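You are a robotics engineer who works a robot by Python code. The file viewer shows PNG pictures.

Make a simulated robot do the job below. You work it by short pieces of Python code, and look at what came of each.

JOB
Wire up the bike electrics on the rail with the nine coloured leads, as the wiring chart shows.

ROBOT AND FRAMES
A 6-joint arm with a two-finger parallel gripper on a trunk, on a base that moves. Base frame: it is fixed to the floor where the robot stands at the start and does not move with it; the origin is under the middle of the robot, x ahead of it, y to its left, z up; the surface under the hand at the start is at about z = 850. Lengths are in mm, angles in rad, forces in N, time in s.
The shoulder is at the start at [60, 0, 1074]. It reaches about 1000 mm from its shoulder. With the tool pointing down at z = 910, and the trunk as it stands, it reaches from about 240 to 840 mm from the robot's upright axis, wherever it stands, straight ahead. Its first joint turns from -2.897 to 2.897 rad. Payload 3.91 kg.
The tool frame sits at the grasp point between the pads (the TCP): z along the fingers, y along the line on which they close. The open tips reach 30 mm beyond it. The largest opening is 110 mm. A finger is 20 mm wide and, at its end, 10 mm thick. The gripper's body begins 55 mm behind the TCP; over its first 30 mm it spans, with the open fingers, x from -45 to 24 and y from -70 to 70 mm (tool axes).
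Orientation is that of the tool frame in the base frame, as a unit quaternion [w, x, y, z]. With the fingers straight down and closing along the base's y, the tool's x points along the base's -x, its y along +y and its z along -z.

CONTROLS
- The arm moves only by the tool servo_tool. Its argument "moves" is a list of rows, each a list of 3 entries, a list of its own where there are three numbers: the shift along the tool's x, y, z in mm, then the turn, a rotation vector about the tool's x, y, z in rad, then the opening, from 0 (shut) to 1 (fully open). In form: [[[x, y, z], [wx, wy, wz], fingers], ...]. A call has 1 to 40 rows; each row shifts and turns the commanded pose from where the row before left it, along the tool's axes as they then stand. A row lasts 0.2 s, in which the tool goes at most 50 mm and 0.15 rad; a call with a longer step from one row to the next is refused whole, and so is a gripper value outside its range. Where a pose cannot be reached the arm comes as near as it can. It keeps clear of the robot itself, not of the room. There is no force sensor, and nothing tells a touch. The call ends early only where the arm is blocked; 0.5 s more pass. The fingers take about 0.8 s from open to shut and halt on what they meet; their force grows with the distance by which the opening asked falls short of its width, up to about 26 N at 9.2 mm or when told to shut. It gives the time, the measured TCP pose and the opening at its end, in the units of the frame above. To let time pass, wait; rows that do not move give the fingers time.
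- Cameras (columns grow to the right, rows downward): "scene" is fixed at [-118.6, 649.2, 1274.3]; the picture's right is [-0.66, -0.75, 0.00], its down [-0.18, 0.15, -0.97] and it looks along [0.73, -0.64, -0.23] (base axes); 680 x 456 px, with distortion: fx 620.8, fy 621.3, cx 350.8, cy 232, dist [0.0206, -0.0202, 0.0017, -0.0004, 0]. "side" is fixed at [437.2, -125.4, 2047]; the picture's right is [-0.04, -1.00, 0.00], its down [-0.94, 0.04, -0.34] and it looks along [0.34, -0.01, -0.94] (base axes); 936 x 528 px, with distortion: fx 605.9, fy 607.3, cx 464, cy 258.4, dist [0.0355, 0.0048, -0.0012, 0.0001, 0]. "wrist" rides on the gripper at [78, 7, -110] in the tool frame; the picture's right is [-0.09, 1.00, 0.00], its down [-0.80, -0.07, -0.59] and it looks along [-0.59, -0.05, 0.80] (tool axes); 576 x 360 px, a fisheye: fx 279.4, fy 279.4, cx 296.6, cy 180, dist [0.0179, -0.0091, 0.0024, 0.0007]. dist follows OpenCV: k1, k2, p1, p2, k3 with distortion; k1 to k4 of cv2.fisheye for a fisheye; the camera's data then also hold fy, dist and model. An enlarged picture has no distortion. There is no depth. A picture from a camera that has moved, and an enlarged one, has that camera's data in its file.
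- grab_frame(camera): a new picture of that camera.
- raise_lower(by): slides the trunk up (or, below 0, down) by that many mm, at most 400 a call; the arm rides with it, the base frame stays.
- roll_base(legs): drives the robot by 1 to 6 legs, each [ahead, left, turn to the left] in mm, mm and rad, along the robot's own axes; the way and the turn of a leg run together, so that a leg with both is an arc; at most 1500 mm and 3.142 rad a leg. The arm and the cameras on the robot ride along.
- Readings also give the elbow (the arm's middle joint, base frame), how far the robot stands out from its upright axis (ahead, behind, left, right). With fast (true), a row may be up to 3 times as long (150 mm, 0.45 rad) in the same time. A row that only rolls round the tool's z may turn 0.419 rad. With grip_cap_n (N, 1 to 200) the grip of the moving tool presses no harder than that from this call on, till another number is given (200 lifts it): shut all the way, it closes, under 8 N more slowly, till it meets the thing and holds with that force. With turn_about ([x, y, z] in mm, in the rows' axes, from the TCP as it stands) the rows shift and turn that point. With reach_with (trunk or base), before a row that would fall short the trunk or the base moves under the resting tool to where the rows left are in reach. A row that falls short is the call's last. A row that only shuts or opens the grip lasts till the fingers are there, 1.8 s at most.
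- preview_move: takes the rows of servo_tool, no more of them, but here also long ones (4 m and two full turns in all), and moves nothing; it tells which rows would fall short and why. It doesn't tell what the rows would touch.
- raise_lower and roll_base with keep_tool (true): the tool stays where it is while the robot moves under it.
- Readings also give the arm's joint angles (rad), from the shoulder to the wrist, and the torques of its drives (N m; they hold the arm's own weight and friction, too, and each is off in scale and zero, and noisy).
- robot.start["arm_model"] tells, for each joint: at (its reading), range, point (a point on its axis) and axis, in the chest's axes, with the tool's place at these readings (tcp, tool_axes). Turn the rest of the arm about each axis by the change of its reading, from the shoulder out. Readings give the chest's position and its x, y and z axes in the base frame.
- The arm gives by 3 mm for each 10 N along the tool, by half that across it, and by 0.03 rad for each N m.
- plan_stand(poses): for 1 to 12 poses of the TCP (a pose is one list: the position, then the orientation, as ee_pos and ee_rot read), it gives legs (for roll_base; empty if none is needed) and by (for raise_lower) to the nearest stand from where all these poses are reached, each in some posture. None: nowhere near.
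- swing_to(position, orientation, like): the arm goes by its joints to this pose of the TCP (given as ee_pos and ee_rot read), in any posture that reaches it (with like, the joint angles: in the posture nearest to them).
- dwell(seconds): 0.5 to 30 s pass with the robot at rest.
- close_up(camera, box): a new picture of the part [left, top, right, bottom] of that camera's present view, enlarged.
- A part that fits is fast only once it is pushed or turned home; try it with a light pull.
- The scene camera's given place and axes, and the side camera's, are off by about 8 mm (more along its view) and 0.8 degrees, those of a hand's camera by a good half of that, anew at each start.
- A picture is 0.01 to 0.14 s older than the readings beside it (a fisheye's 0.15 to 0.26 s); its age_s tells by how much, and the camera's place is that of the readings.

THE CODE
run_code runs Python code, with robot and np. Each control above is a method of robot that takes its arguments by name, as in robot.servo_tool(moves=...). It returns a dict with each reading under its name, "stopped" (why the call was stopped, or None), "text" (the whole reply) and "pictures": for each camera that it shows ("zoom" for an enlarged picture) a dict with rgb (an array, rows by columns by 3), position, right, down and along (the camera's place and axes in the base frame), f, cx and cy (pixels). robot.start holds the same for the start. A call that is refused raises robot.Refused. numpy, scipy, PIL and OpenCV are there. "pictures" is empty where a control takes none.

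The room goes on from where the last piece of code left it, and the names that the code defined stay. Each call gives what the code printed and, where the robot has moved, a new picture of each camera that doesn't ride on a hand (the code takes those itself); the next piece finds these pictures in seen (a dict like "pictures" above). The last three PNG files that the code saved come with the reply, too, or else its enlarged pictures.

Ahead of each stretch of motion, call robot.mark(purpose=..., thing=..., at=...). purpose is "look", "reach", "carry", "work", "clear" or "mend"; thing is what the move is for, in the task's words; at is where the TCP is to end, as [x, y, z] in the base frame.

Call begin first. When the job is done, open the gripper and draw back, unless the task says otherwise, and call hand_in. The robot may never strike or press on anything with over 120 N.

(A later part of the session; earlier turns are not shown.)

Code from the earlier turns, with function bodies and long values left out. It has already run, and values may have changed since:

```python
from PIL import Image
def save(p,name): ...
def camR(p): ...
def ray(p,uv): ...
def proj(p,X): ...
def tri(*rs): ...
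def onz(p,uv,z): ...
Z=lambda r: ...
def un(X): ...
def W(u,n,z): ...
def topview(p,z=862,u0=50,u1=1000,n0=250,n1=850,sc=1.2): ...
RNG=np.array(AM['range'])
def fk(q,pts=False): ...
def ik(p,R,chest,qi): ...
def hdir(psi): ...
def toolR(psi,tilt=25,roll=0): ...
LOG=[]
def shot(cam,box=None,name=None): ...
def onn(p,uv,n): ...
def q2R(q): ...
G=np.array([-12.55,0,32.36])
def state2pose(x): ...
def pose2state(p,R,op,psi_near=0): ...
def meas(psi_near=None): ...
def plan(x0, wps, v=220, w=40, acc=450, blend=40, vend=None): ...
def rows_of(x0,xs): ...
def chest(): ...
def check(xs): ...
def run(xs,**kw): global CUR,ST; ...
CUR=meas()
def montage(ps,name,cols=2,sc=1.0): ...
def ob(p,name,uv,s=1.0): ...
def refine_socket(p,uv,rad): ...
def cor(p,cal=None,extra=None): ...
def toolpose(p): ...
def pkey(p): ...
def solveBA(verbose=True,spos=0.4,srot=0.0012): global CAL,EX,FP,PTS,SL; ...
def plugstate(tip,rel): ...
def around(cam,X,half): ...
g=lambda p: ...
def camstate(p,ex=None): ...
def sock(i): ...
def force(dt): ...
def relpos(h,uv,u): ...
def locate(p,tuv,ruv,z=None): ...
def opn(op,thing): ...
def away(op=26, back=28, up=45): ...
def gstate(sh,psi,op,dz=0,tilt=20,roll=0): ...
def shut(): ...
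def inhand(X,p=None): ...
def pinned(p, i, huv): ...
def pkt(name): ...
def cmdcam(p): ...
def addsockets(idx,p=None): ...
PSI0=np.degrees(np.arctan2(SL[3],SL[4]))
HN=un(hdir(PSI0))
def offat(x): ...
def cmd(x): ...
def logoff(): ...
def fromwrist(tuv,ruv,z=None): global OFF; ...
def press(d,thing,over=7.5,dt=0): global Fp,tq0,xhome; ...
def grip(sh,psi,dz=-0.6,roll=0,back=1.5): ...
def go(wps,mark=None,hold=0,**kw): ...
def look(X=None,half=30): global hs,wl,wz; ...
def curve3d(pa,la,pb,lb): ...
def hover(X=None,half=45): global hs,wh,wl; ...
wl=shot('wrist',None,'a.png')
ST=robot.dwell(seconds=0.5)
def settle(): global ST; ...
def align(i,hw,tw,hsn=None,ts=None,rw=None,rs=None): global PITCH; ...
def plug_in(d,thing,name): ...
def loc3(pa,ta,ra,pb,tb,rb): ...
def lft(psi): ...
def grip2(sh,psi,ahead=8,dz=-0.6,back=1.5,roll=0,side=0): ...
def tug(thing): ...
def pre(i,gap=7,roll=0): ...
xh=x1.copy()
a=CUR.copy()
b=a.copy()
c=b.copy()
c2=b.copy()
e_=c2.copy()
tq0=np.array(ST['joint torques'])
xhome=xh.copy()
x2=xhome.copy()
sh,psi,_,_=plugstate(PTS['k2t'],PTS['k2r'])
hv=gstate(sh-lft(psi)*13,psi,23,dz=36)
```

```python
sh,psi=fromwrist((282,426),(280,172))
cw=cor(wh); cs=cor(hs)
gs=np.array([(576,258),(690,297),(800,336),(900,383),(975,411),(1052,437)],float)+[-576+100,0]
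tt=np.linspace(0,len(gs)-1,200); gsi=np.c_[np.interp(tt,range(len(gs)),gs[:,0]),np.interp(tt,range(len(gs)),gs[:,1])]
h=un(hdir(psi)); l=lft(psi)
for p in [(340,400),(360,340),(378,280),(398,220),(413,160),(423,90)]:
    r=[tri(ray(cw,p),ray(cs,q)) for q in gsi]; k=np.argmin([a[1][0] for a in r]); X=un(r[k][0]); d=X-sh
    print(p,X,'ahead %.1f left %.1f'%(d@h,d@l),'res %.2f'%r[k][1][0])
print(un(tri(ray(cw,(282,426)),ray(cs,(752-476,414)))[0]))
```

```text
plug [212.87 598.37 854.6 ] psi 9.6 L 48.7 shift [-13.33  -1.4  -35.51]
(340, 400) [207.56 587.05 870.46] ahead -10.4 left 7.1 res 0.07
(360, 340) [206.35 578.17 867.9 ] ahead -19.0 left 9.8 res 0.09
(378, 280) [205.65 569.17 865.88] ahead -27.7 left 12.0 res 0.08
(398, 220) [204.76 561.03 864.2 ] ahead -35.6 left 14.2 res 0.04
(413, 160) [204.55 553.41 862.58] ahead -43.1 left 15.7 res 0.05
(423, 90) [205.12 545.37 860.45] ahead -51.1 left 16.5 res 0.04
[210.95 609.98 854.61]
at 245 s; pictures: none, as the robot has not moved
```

```python
ids=[(p['id'],p['cam'],p['rgb'].shape[1],int(p['f']) if np.isscalar(p['f']) else p['f'],un(p['ee_pos']).round().astype(int).tolist()) for p in LOG if p['cam']=='side']
for a in ids: print(a)
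sdf=seen['side']; sdf=dict(sdf); sdf['cam']='side'
c=cor(shot('side'))
for nm,uv in dict(orange=(410,371),purple=(392,369),red=(385,375),purpleL=(340,356),redL=(325,358),blue=(495,298),white=(497,284),whiteL=(440,265),yellow=(548,259)).items():
    print(nm,un(onz(c,uv,858)))
```

```text
(2, 'side', 936, 1079, [-171, 448, 1239])
(6, 'side', 936, 1409, [-171, 448, 1239])
(12, 'side', 936, 7085, [72, 268, 1240])
(29, 'side', 936, 5823, [384, 544, 979])
(53, 'side', 936, 4560, [169, 706, 922])
(67, 'side', 936, 3559, [210, 706, 920])
(69, 'side', 936, 6387, [210, 706, 920])
(73, 'side', 936, 3051, [563, 653, 893])
(85, 'side', 936, 5321, [841, 713, 920])
(89, 'side', 936, 1487, [558, 649, 892])
(110, 'side', 936, 1727, [541, 605, 908])
(112, 'side', 936, 1727, [390, 580, 972])
(114, 'side', 936, 2457, [390, 580, 972])
(116, 'side', 936, 1638, [452, 569, 1099])
(121, 'side', 936, 2596, [489, 544, 1340])
(123, 'side', 936, 2234, [488, 536, 1435])
(125, 'side', 936, 2402, [488, 536, 1434])
(127, 'side', 936, 6387, [488, 536, 1434])
(129, 'side', 936, 2089, [488, 525, 1499])
(133, 'side', 936, 1185, [295, 686, 920])
(140, 'side', 936, 5314, [295, 704, 918])
(144, 'side', 936, 1602, [590, 567, 894])
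(152, 'side', 936, 4911, [462, 706, 918])
(168, 'side', 936, 3670, [672, 710, 920])
(179, 'side', 936, 3549, [378, 705, 920])
(189, 'side', 936, 5806, [588, 708, 919])
(212, 'side', 936, 6145, [421, 708, 920])
(219, 'side', 936, 2138, [759, 690, 919])
(223, 'side', 936, 7298, [756, 709, 920])
(234, 'side', 936, 6398, [337, 705, 918])
(250, 'side', 936, 6387, [875, 710, 919])
(261, 'side', 936, 6387, [798, 714, 918])
(279, 'side', 936, 605, [254, 707, 918])
(284, 'side', 936, 3204, [231, 576, 918])
orange [390.57 510.13 858.  ]
purple [364.93 534.84 858.  ]
red [347.4  533.65 858.  ]
purpleL [298.49 618.43 858.  ]
redL [272.98 633.18 858.  ]
blue [614.77 524.45 858.  ]
white [636.68 545.33 858.  ]
whiteL [568.53 650.21 858.  ]
yellow [755.04 523.03 858.  ]
at 245 s; pictures: none, as the robot has not moved
```

```python
def grid(ids,name,cols=2):
    ims=[np.array(Image.fromarray(LOG[i]['rgb']).resize((700,395))) for i in ids]
    while len(ims)%cols: ims.append(np.zeros_like(ims[0]))
    Image.fromarray(np.vstack([np.hstack(ims[k:k+cols]) for k in range(0,len(ims),cols)])).save(name)
grid([2,67,89,133,144,168],'a.png'); grid([179,219,234,250],'b.png')
```

```text
at 245 s; pictures: a.png, b.png
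```

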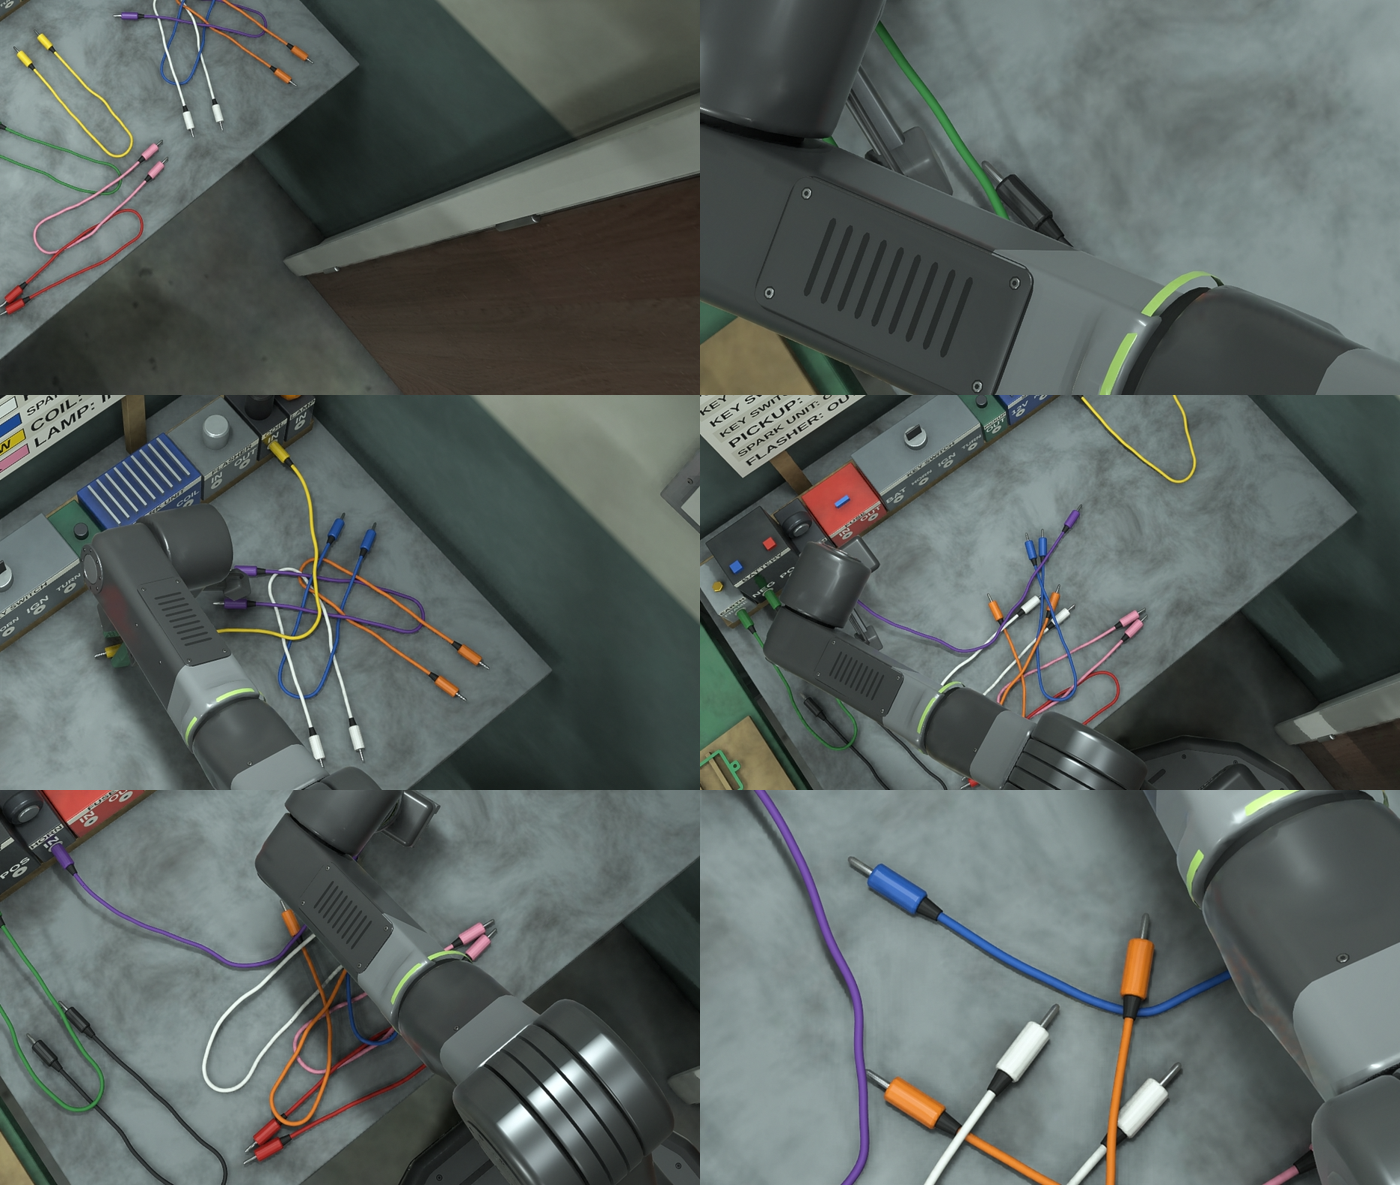

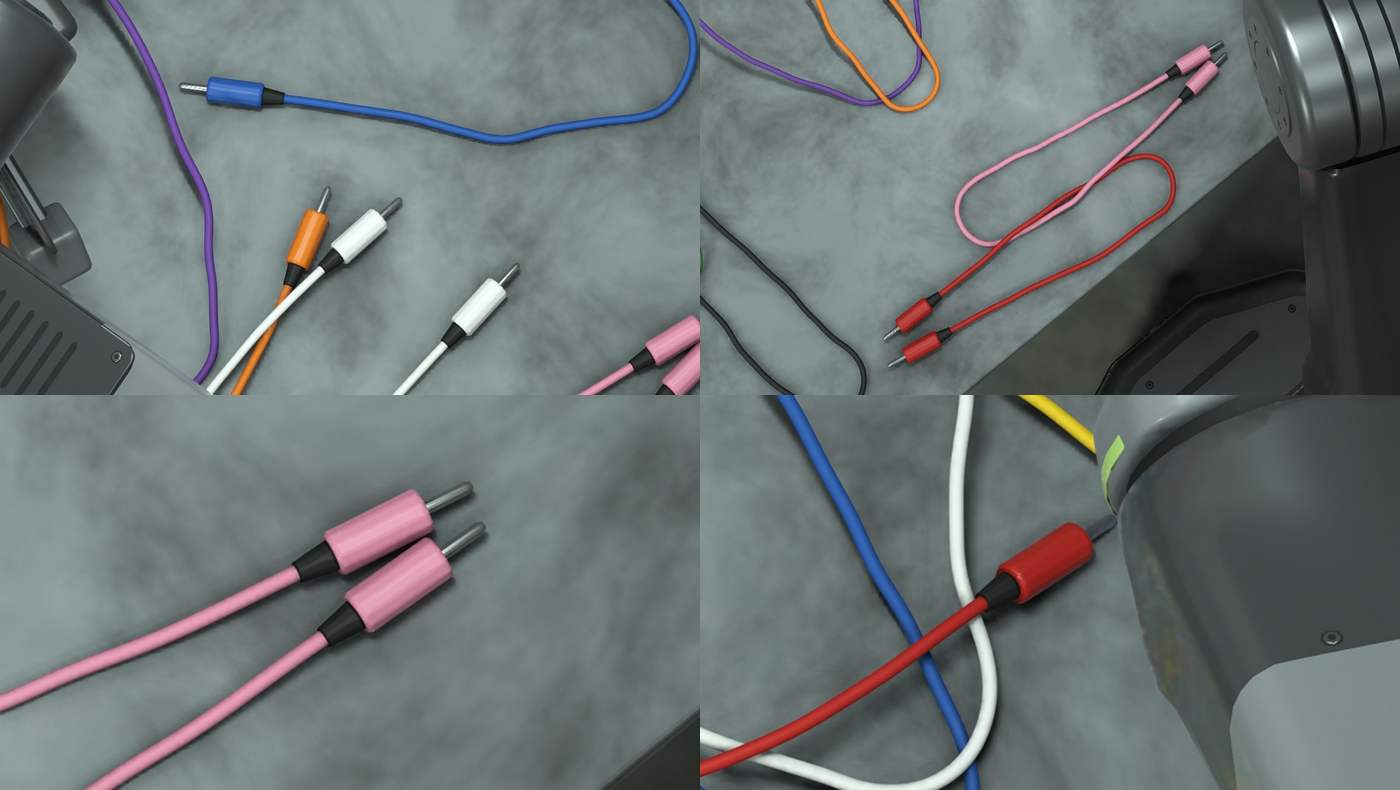

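```python
l=lft(psi); h=un(hdir(psi)); s0=sh-h*1.5
x=gstate(s0,psi,21.5,dz=-0.6); c=x.copy(); c[6]=0
wps=[gstate(s0-l*17,psi,21.5,dz=24),gstate(s0-l*16,psi,21.5,dz=12.3),gstate(s0+l*0.5,psi,21.5,dz=11.8),x]
robot.mark(purpose='reach',thing='black lead, right plug',at=[float(a) for a in state2pose(x)[0]])
run(list(plan(CUR,wps,v=50,acc=200,blend=[6,4,4]))+[c]); print('grip',ST['opening'])
look(); Image.fromarray(wl['rgb']).save('c.png')
```

```text
t 247.0 rows 8 at [214.39 596.77 855.96   9.41  20.2   -0.03  10.5 ] err [ 2.36 -1.31  1.66 -0.21  0.2  -0.03]
grip 10.5
cam-cmd [ 4.25 -0.24  1.91 -0.3   0.17  0.05] opening 10.5
at 247 s; pictures: scene, side, a.png, c.png
```

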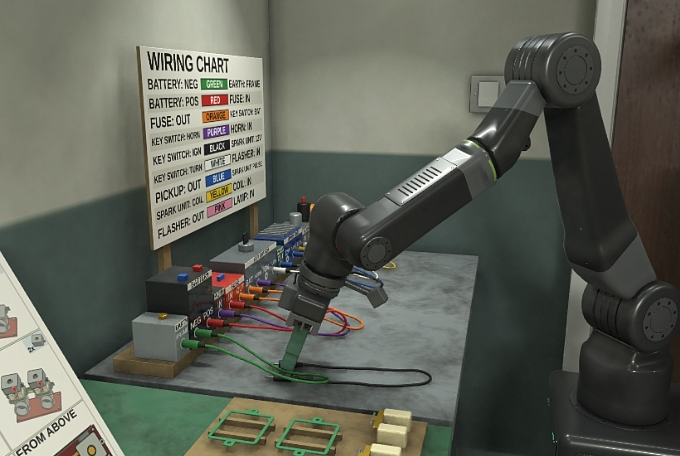

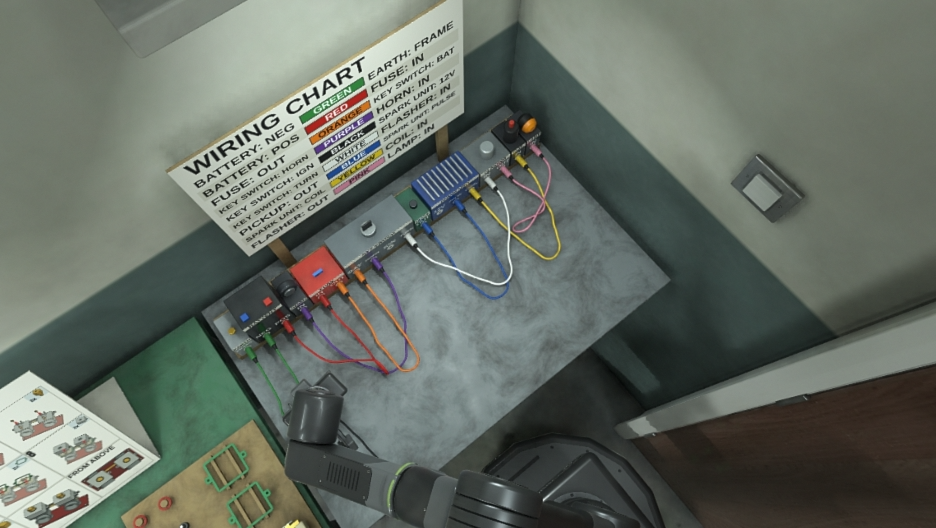

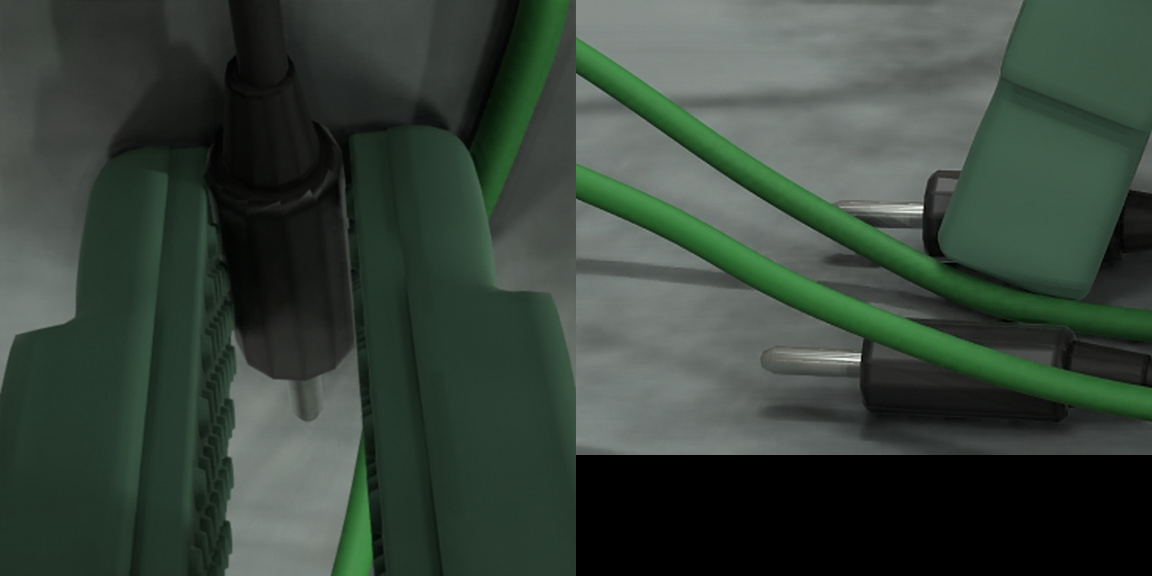

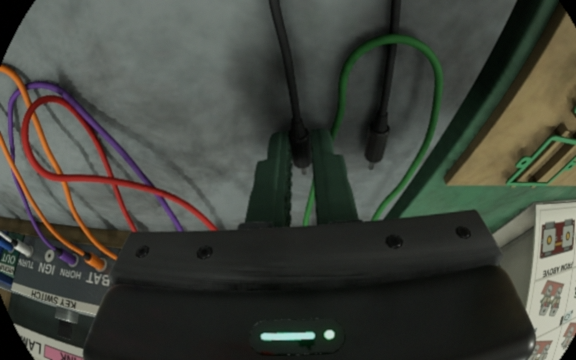

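```python
tgt=pre(11)
go([cmd([232,575,878,9,20,0,0]),cmd([310,460,900,0,20,0,0]),cmd([560,432,905,-15,20,0,0])],mark=('carry','black lead, first plug to SPARK UNIT 12V',tgt),v=140,w=42,blend=[20,70]); settle()
kb=shot('scene',[230,290,450,437],'a.png'); sd=shot('side',[230,330,530,500],'b.png')
```

```text
t 251.4 rows 17 at [560.03 431.43 905.06 -14.75  19.94  -0.24  10.5 ] err [ 0.86 -1.4  -0.23  0.25 -0.06 -0.24]
at 252 s; pictures: scene, side, a.png, b.png
```

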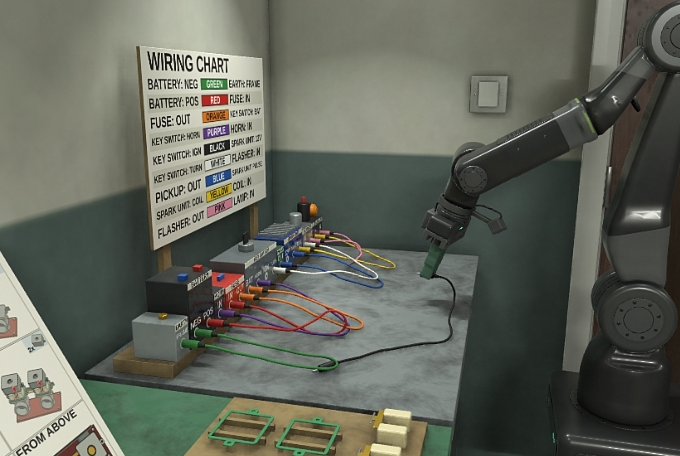

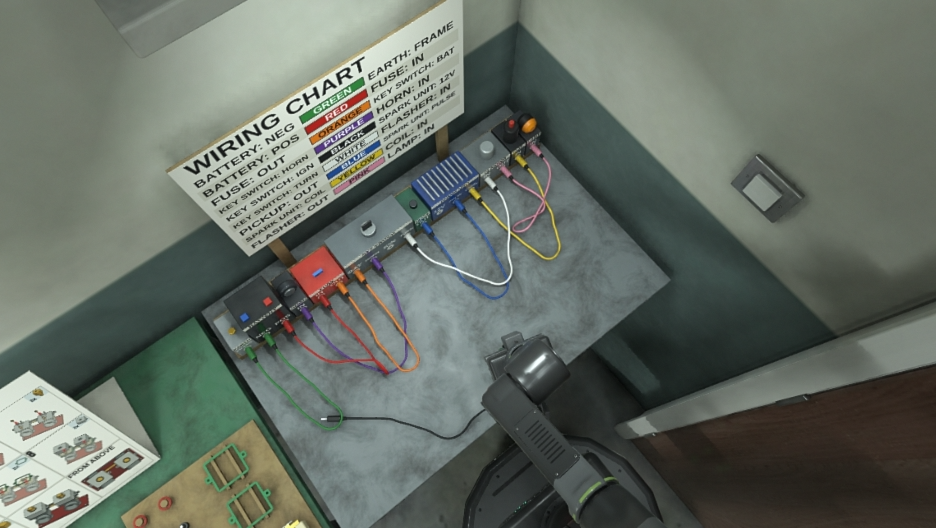

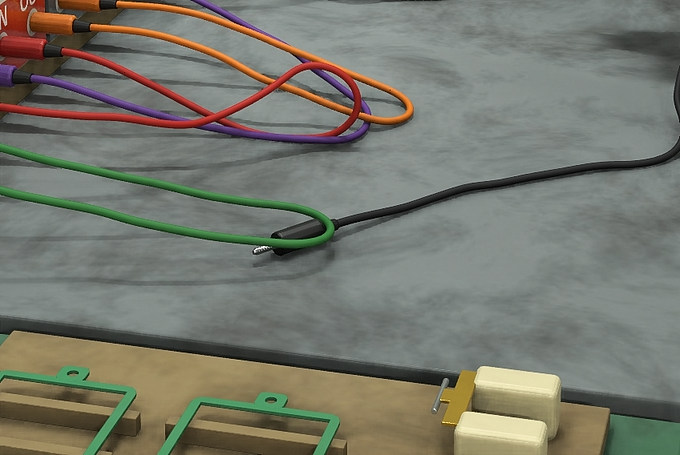

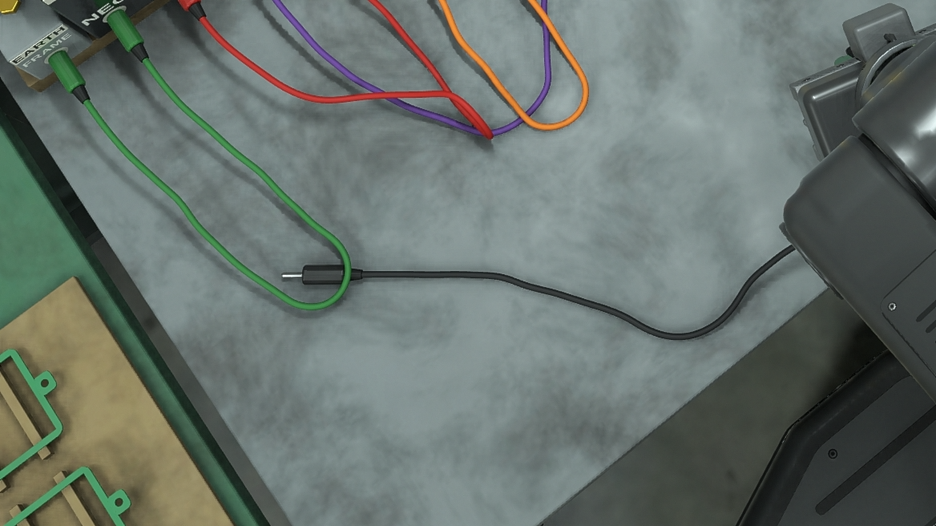

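```python
k1=shot('scene',[300,345,360,385],'a.png'); k2=shot('side',[305,400,365,434],'b.png')
```

```text
at 252 s; pictures: a.png, b.png
```

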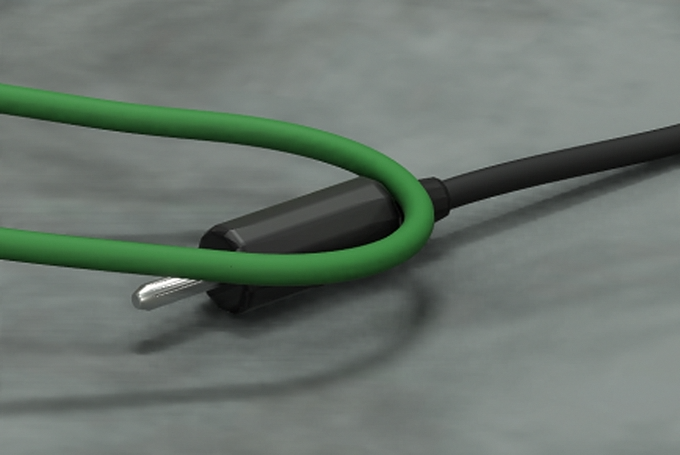

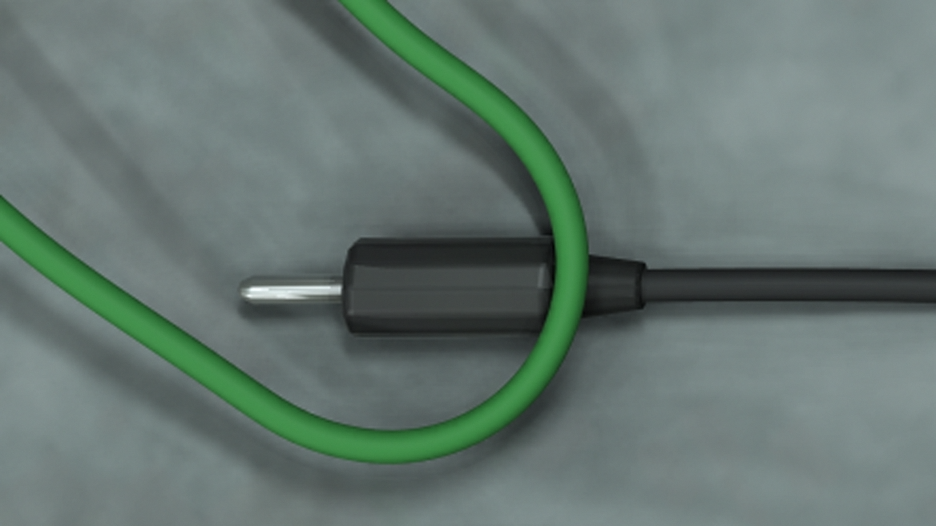

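```python
go([cmd([615,432,885,-22,20,0,0])],mark=('carry','black lead, first plug to SPARK UNIT 12V',tgt),v=70,w=30); settle()
kb=shot('scene',[230,290,450,437],'a.png'); sd=shot('side',[230,330,530,500],'b.png')
```

```text
t 253.3 rows 5 at [615.25 432.15 886.16 -21.83  20.19  -0.15  10.5 ] err [ 1.11 -0.57  0.81  0.17  0.19 -0.15]
at 254 s; pictures: scene, side, a.png, b.png
```

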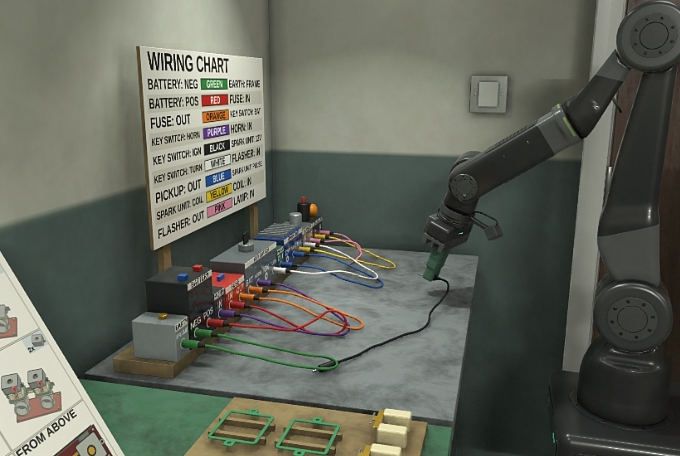

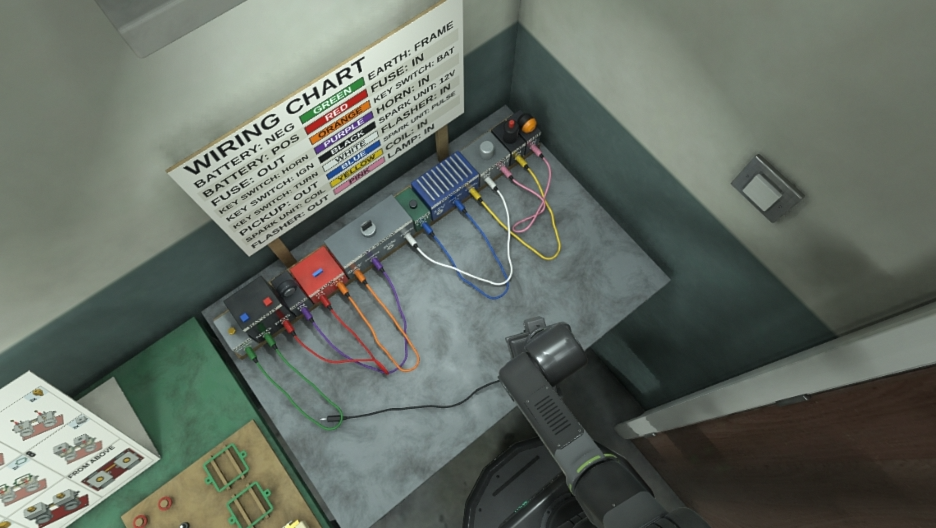

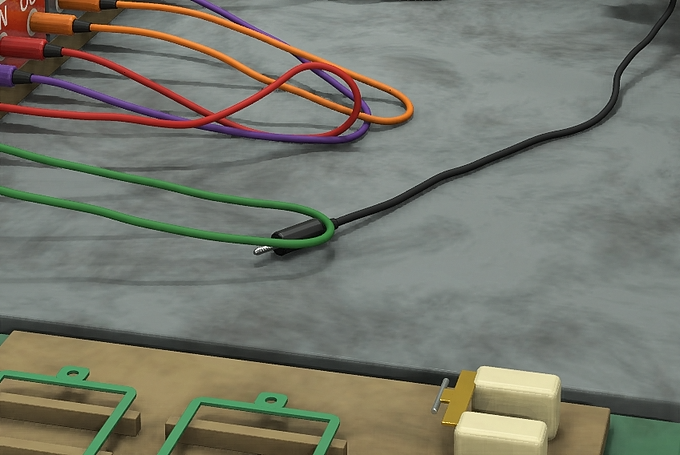

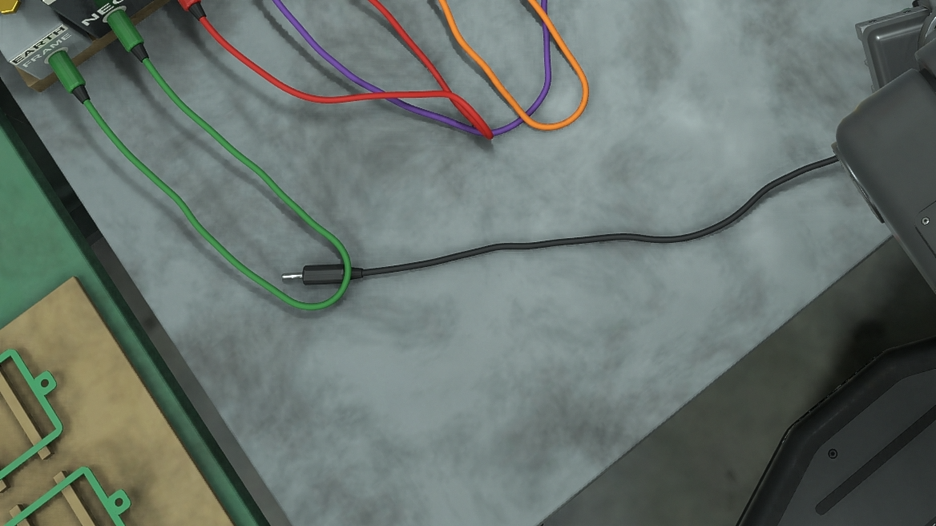

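```python
go([cmd([672,436,878,-25,20,0,0])],mark=('carry','black lead, first plug to SPARK UNIT 12V',tgt),v=80,w=30); settle()
kb=shot('scene',[230,290,450,437],'a.png'); sd=shot('side',[230,330,530,500],'b.png')
```

```text
t 255.2 rows 5 at [673.07 436.14 878.14 -24.78  20.13   0.02  10.5 ] err [ 1.98 -0.44 -0.28  0.22  0.13  0.02]
at 256 s; pictures: scene, side, a.png, b.png
```

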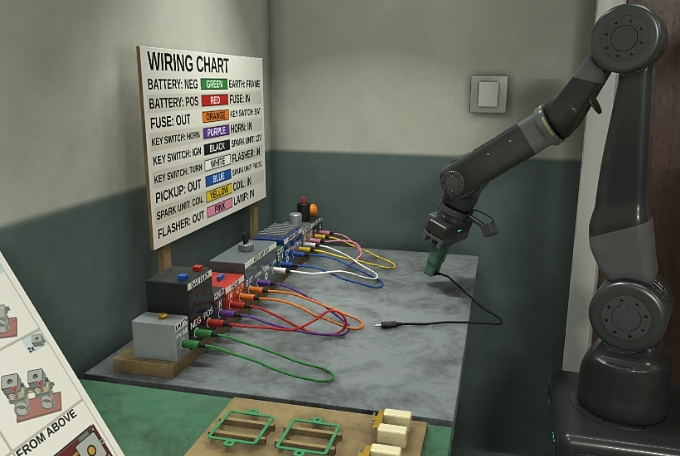

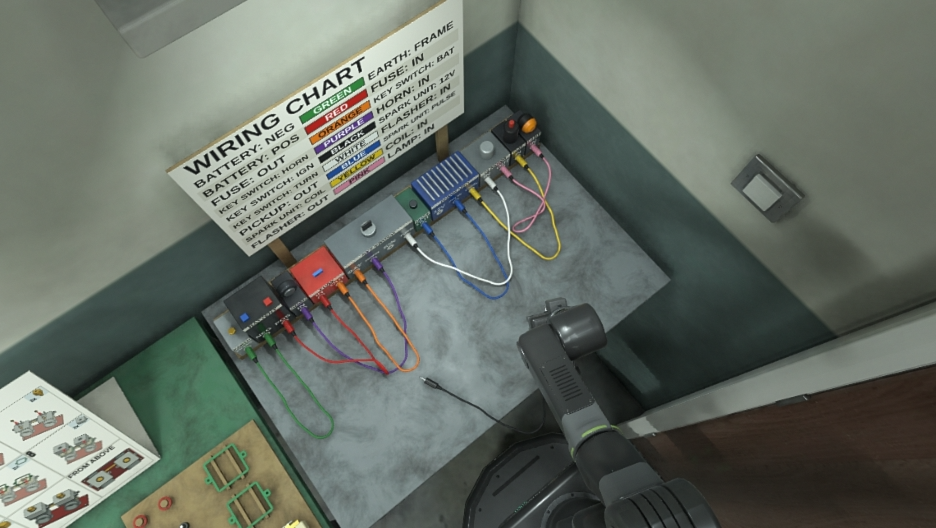

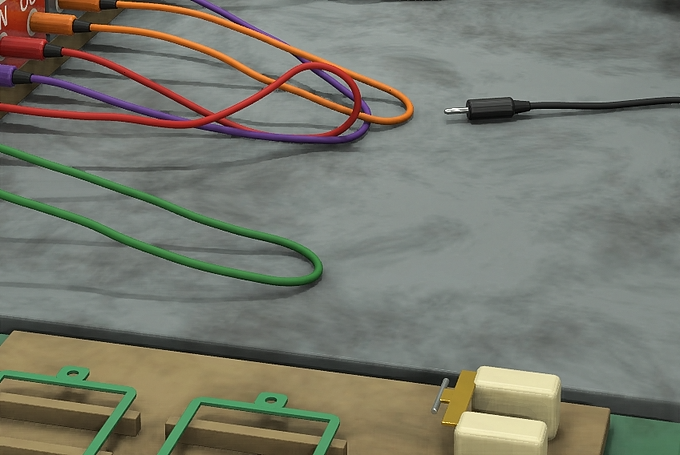

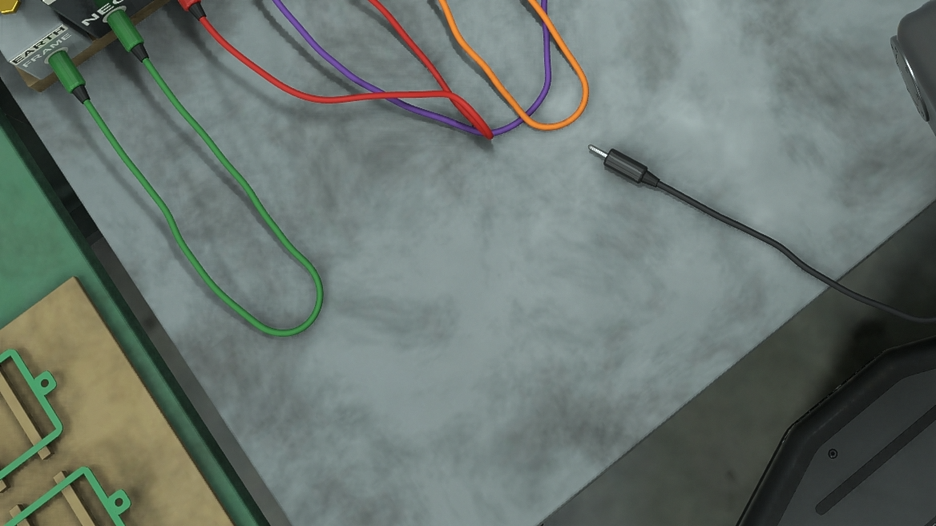

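```python
s=sock(11)
go([cmd([655,490,950,-12,20,0,0]),cmd([s[0],s[1]-95,s[2]+55,0,20,0,0]),cmd([s[0],s[1]-46,s[2]+18,PSI0,20,0,0]),pre(11)],mark=('carry','black lead, first plug to SPARK UNIT 12V'),v=150,w=42,blend=[50,40,18]); settle(); look(); logoff()
```

```text
t 259.3 rows 13 at [631.56 711.39 894.01   0.33  20.08   0.05  10.5 ] err [ 1.21 -0.65 -0.2  -0.07  0.08  0.05]
cam-cmd [ 2.38 -0.65 -1.09  0.19  0.08  0.07] opening 10.5
at 260 s; pictures: scene, side, a.png
```

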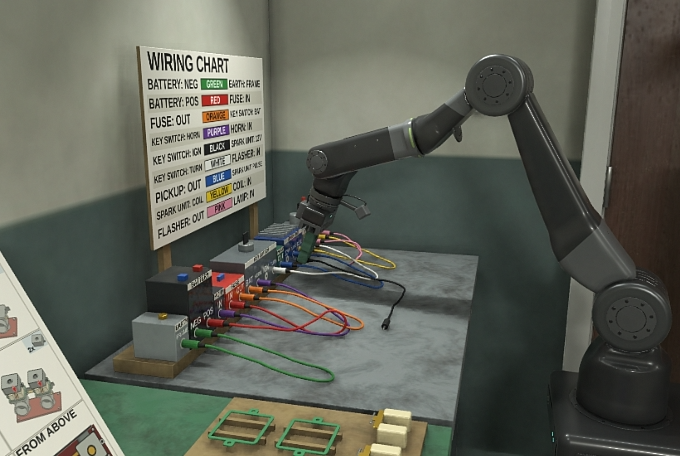

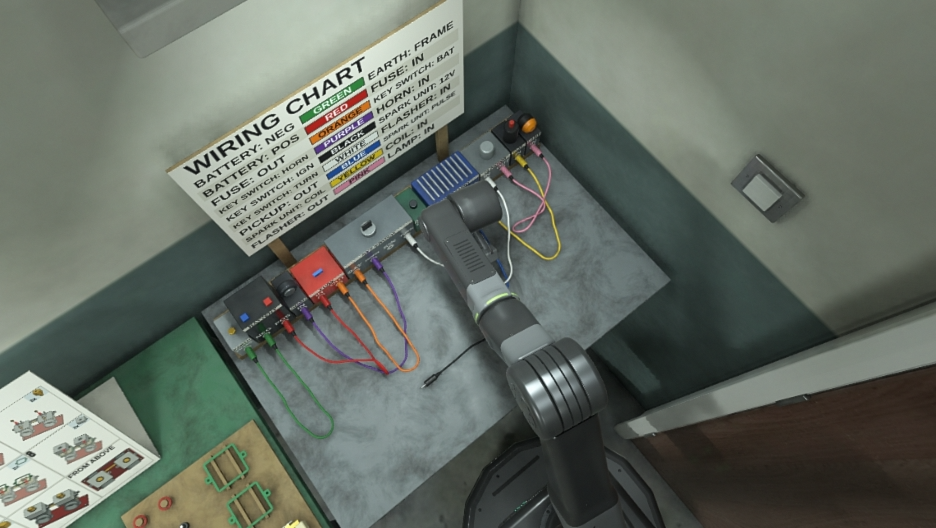

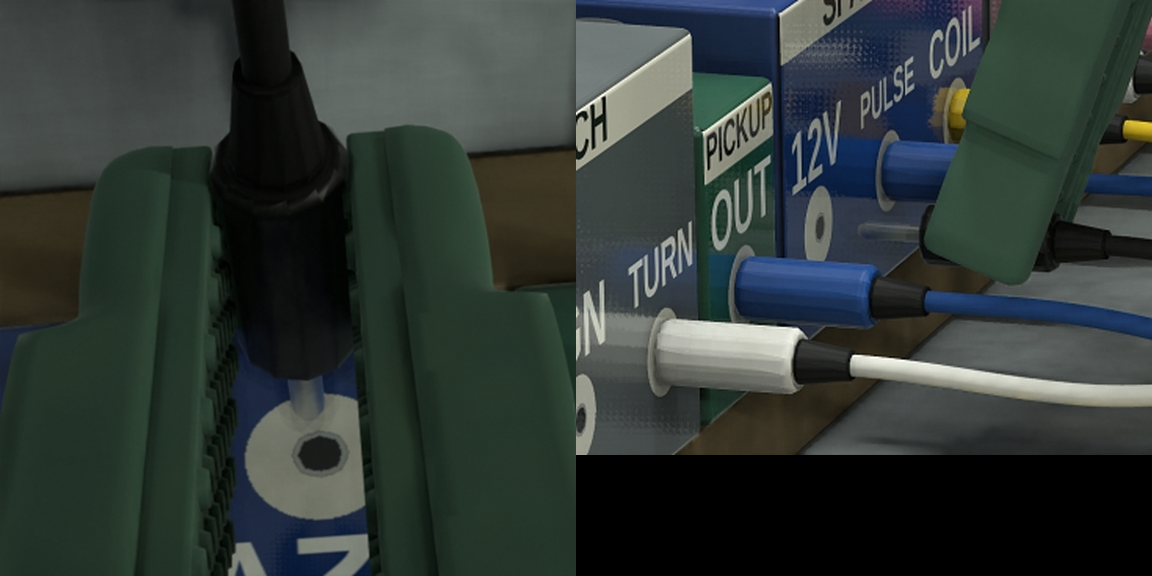

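```python
d=align(11,(320,454),(308,411),(820-576,223),(864-576,231),(264,68),(1106-576,244))
```

```text
shifts [0.12 0.25 0.39] [-0.25  0.14 -0.64] res 0.58 hole-tip [-0.82  8.31  0.69] in hand [13.33  0.1  -1.09]
len 48.7 yaw 0.7 pitch -0.5
at 260 s; pictures: none, as the robot has not moved
```

```python
plug_in(d,'black','SPARK UNIT 12V'); sd=shot('side',[390,345,480,405],'b.png'); kb=shot('scene',[360,300,414,336],'c.png')
```

```text
t 261.4 rows 7 at [629.78 732.78 894.7    0.48  19.78  -0.14  10.5 ] err [ 0.38 -7.07 -0.2   0.08 -1.22 -0.14]
push [ 1.18 15.01  2.23] short of home 0.3713083496319314
t 262.2 rows 3 at [629.7  732.84 894.66   0.48  20.45   0.08  10.5 ] err [ 0.24  2.29 -0.24  0.08  0.45  0.08]
pull [ 0.41 -4.72  3.13] short of home 0.3132355520689316
cam-cmd [ 2.5   1.56 -0.51 -0.1   0.41  0.17] opening 10.5
at 262 s; pictures: scene, side, a.png, b.png, c.png
```

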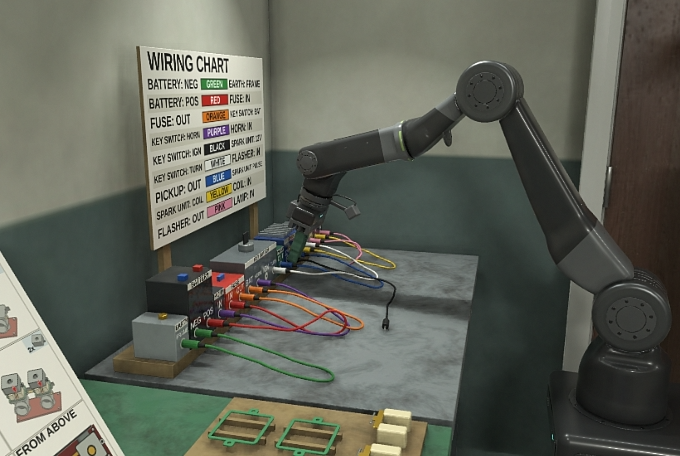

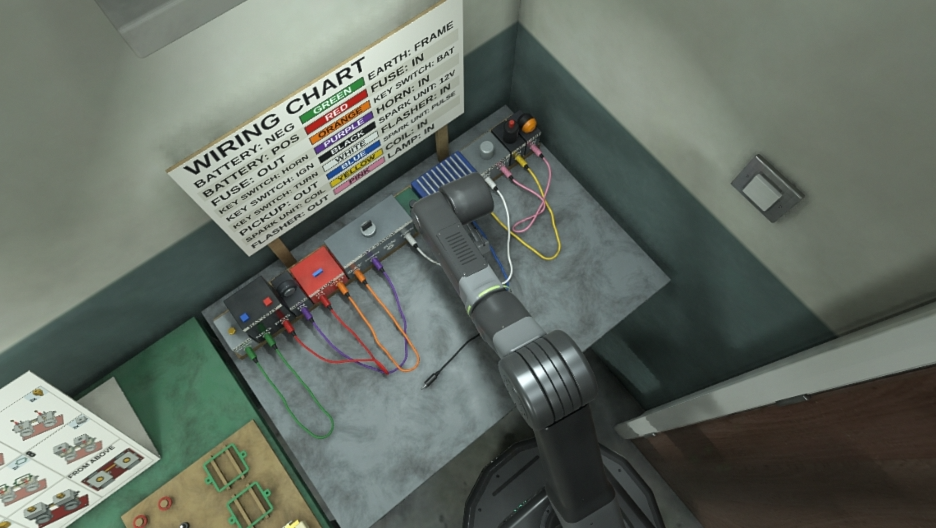

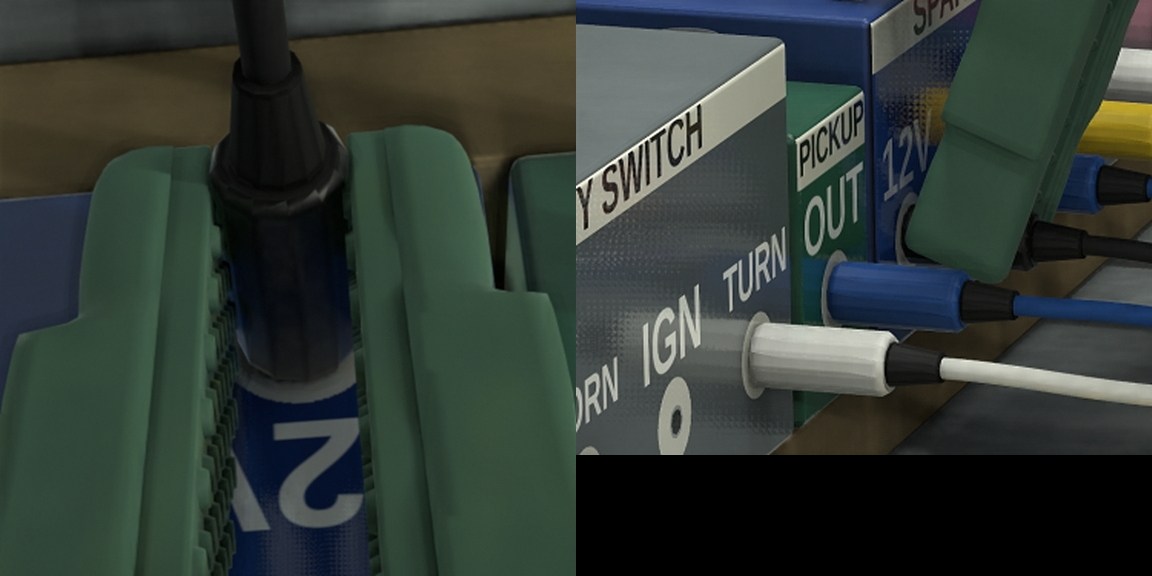

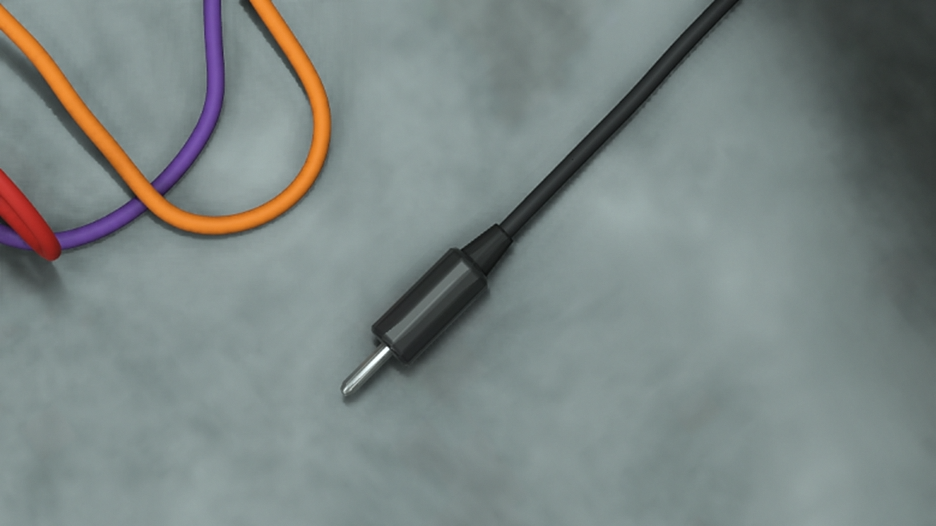

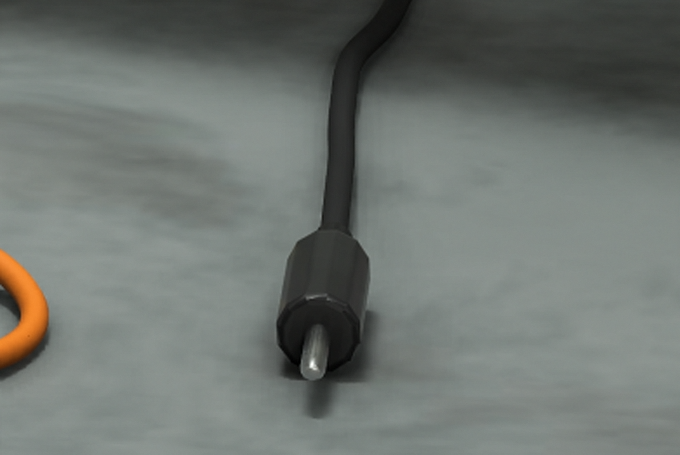

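```python
sh,psi=locate(sd,(346,392),(506,233))
wps=[away(24,back=22,up=50),gstate(sh,60,25,dz=85)+[60,70,0,0,0,0,0],gstate(sh,psi,25,dz=50),gstate(sh,psi,25,dz=12)]
xs=plan(CUR,wps,v=220,w=42,blend=[35,60,30]); print(check(xs),len(xs))
q,e=ik(*state2pose(xs[-1]),chest(),np.array(ST['joint angles'])); print(q,RNG.T,ST['joint angles'])
```

```text
plug [399.93 470.   854.6 ] psi 97.5 L 49.4
True 16
[-0.1   0.41  0.    1.64  0.39  1.13 -1.77] [[-2.86 -1.47  0.    0.03 -2.86 -2.01 -3.  ]
 [ 2.86  2.06  0.    2.65  2.86  2.01  3.  ]] [0.166, 0.74, 0.0, 1.082, 0.068, 0.967, -0.195]
at 262 s; pictures: none, as the robot has not moved
```

```python
opn(24,'black plug in SPARK UNIT 12V')
wps[0]=away(24,back=22,up=50)
go(wps,mark=('reach','black lead, second plug',gstate(sh,psi,25)),v=220,w=42,blend=[35,60,30]); settle(); hover(sh)
```

```text
t 263.2 rows 1 at [631.63 729.6  896.21   0.34  20.32   0.02  24.4 ] err [ 2.17 -0.96  1.31 -0.06  0.32  0.02]
t 266.7 rows 16 at [400.43 470.49 867.46  97.45  20.18  -0.14  24.4 ] err [ 1.32 -0.54  0.72 -0.1   0.18 -0.14]
cam-cmd [ 1.43 -0.57 -0.5  -0.1   0.22 -0.03] opening 24.4
at 267 s; pictures: scene, side, a.png
```

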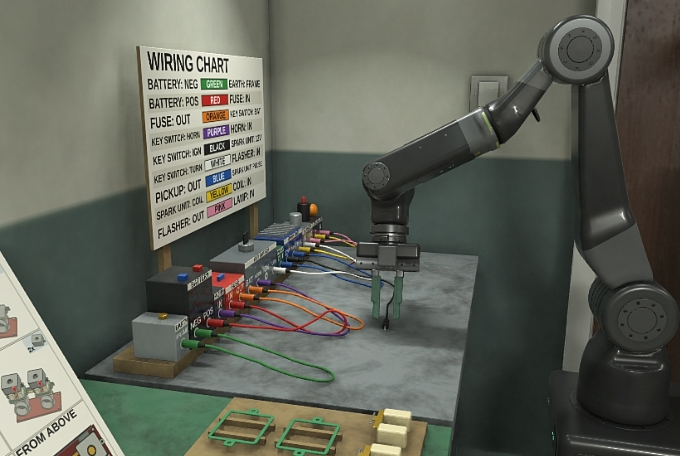

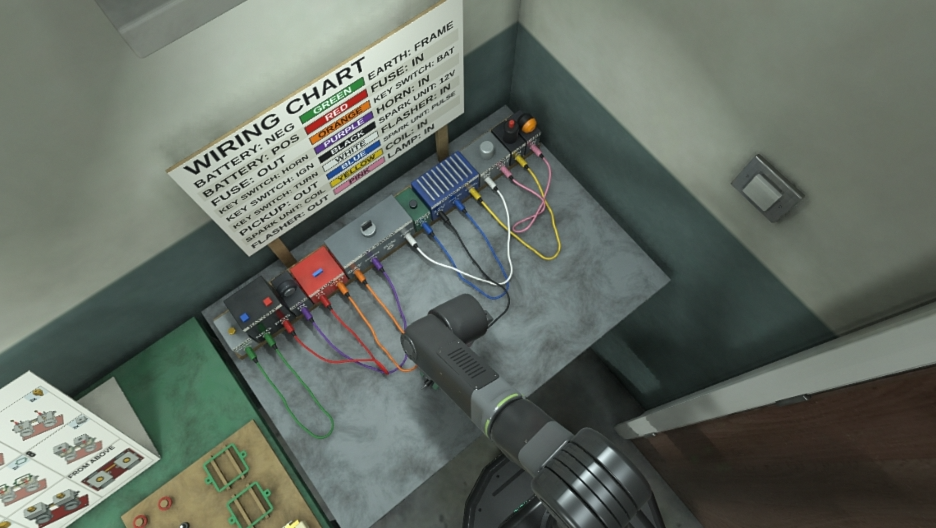

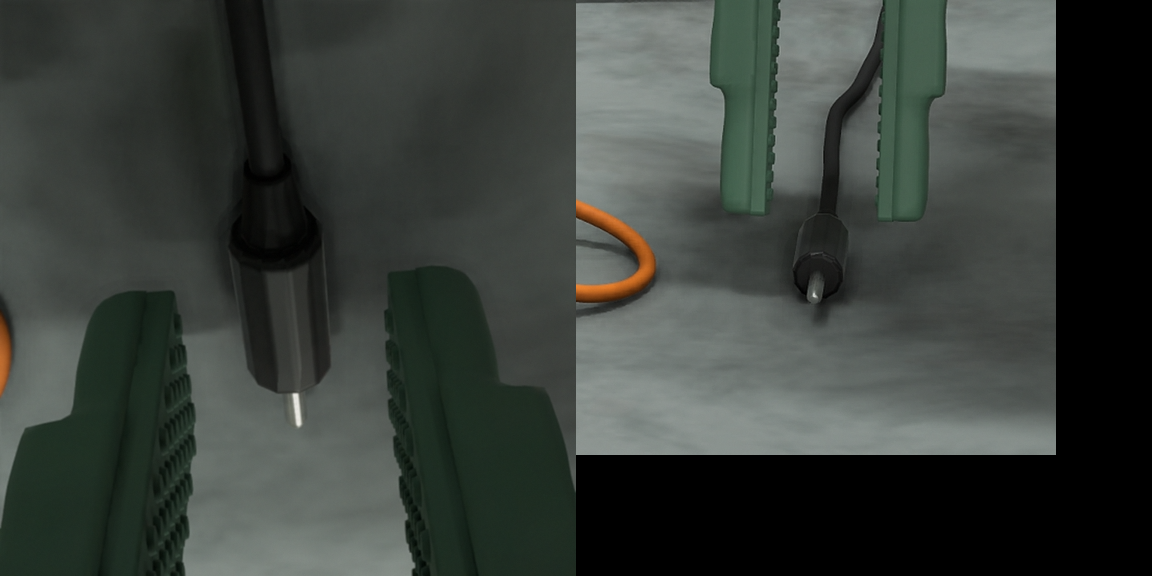

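```python
sh,psi=fromwrist((297,421),(266,167))
grip(sh,psi)
s=sock(8)
go([cmd([sh[0]+6,sh[1]+2,893,psi-6,20,0,0]),cmd([470,570,925,30,20,0,0]),cmd([s[0],s[1]-50,s[2]+20,PSI0,20,0,0]),pre(8)],mark=('carry','black lead, second plug to KEY SWITCH IGN'),v=150,w=42,blend=[25,50,18]); settle(); look(); logoff()
```

```text
plug [397.68 470.09 854.6 ] psi 97.9 L 49.1 shift [ -2.46  -0.07 -11.88]
t 268.7 rows 4 at [399.08 469.83 855.18  98.04  20.23   0.07  10.7 ] err [ 0.99 -1.3   0.89  0.15  0.23  0.07]
grip 10.7
t 272.3 rows 16 at [505.16 710.41 894.94   0.22  19.88  -0.15  10.7 ] err [ 1.13 -1.06  0.86 -0.18 -0.12 -0.15]
cam-cmd [ 1.44 -2.31 -0.88 -0.06 -0.05 -0.06] opening 10.7
at 273 s; pictures: scene, side, a.png
```

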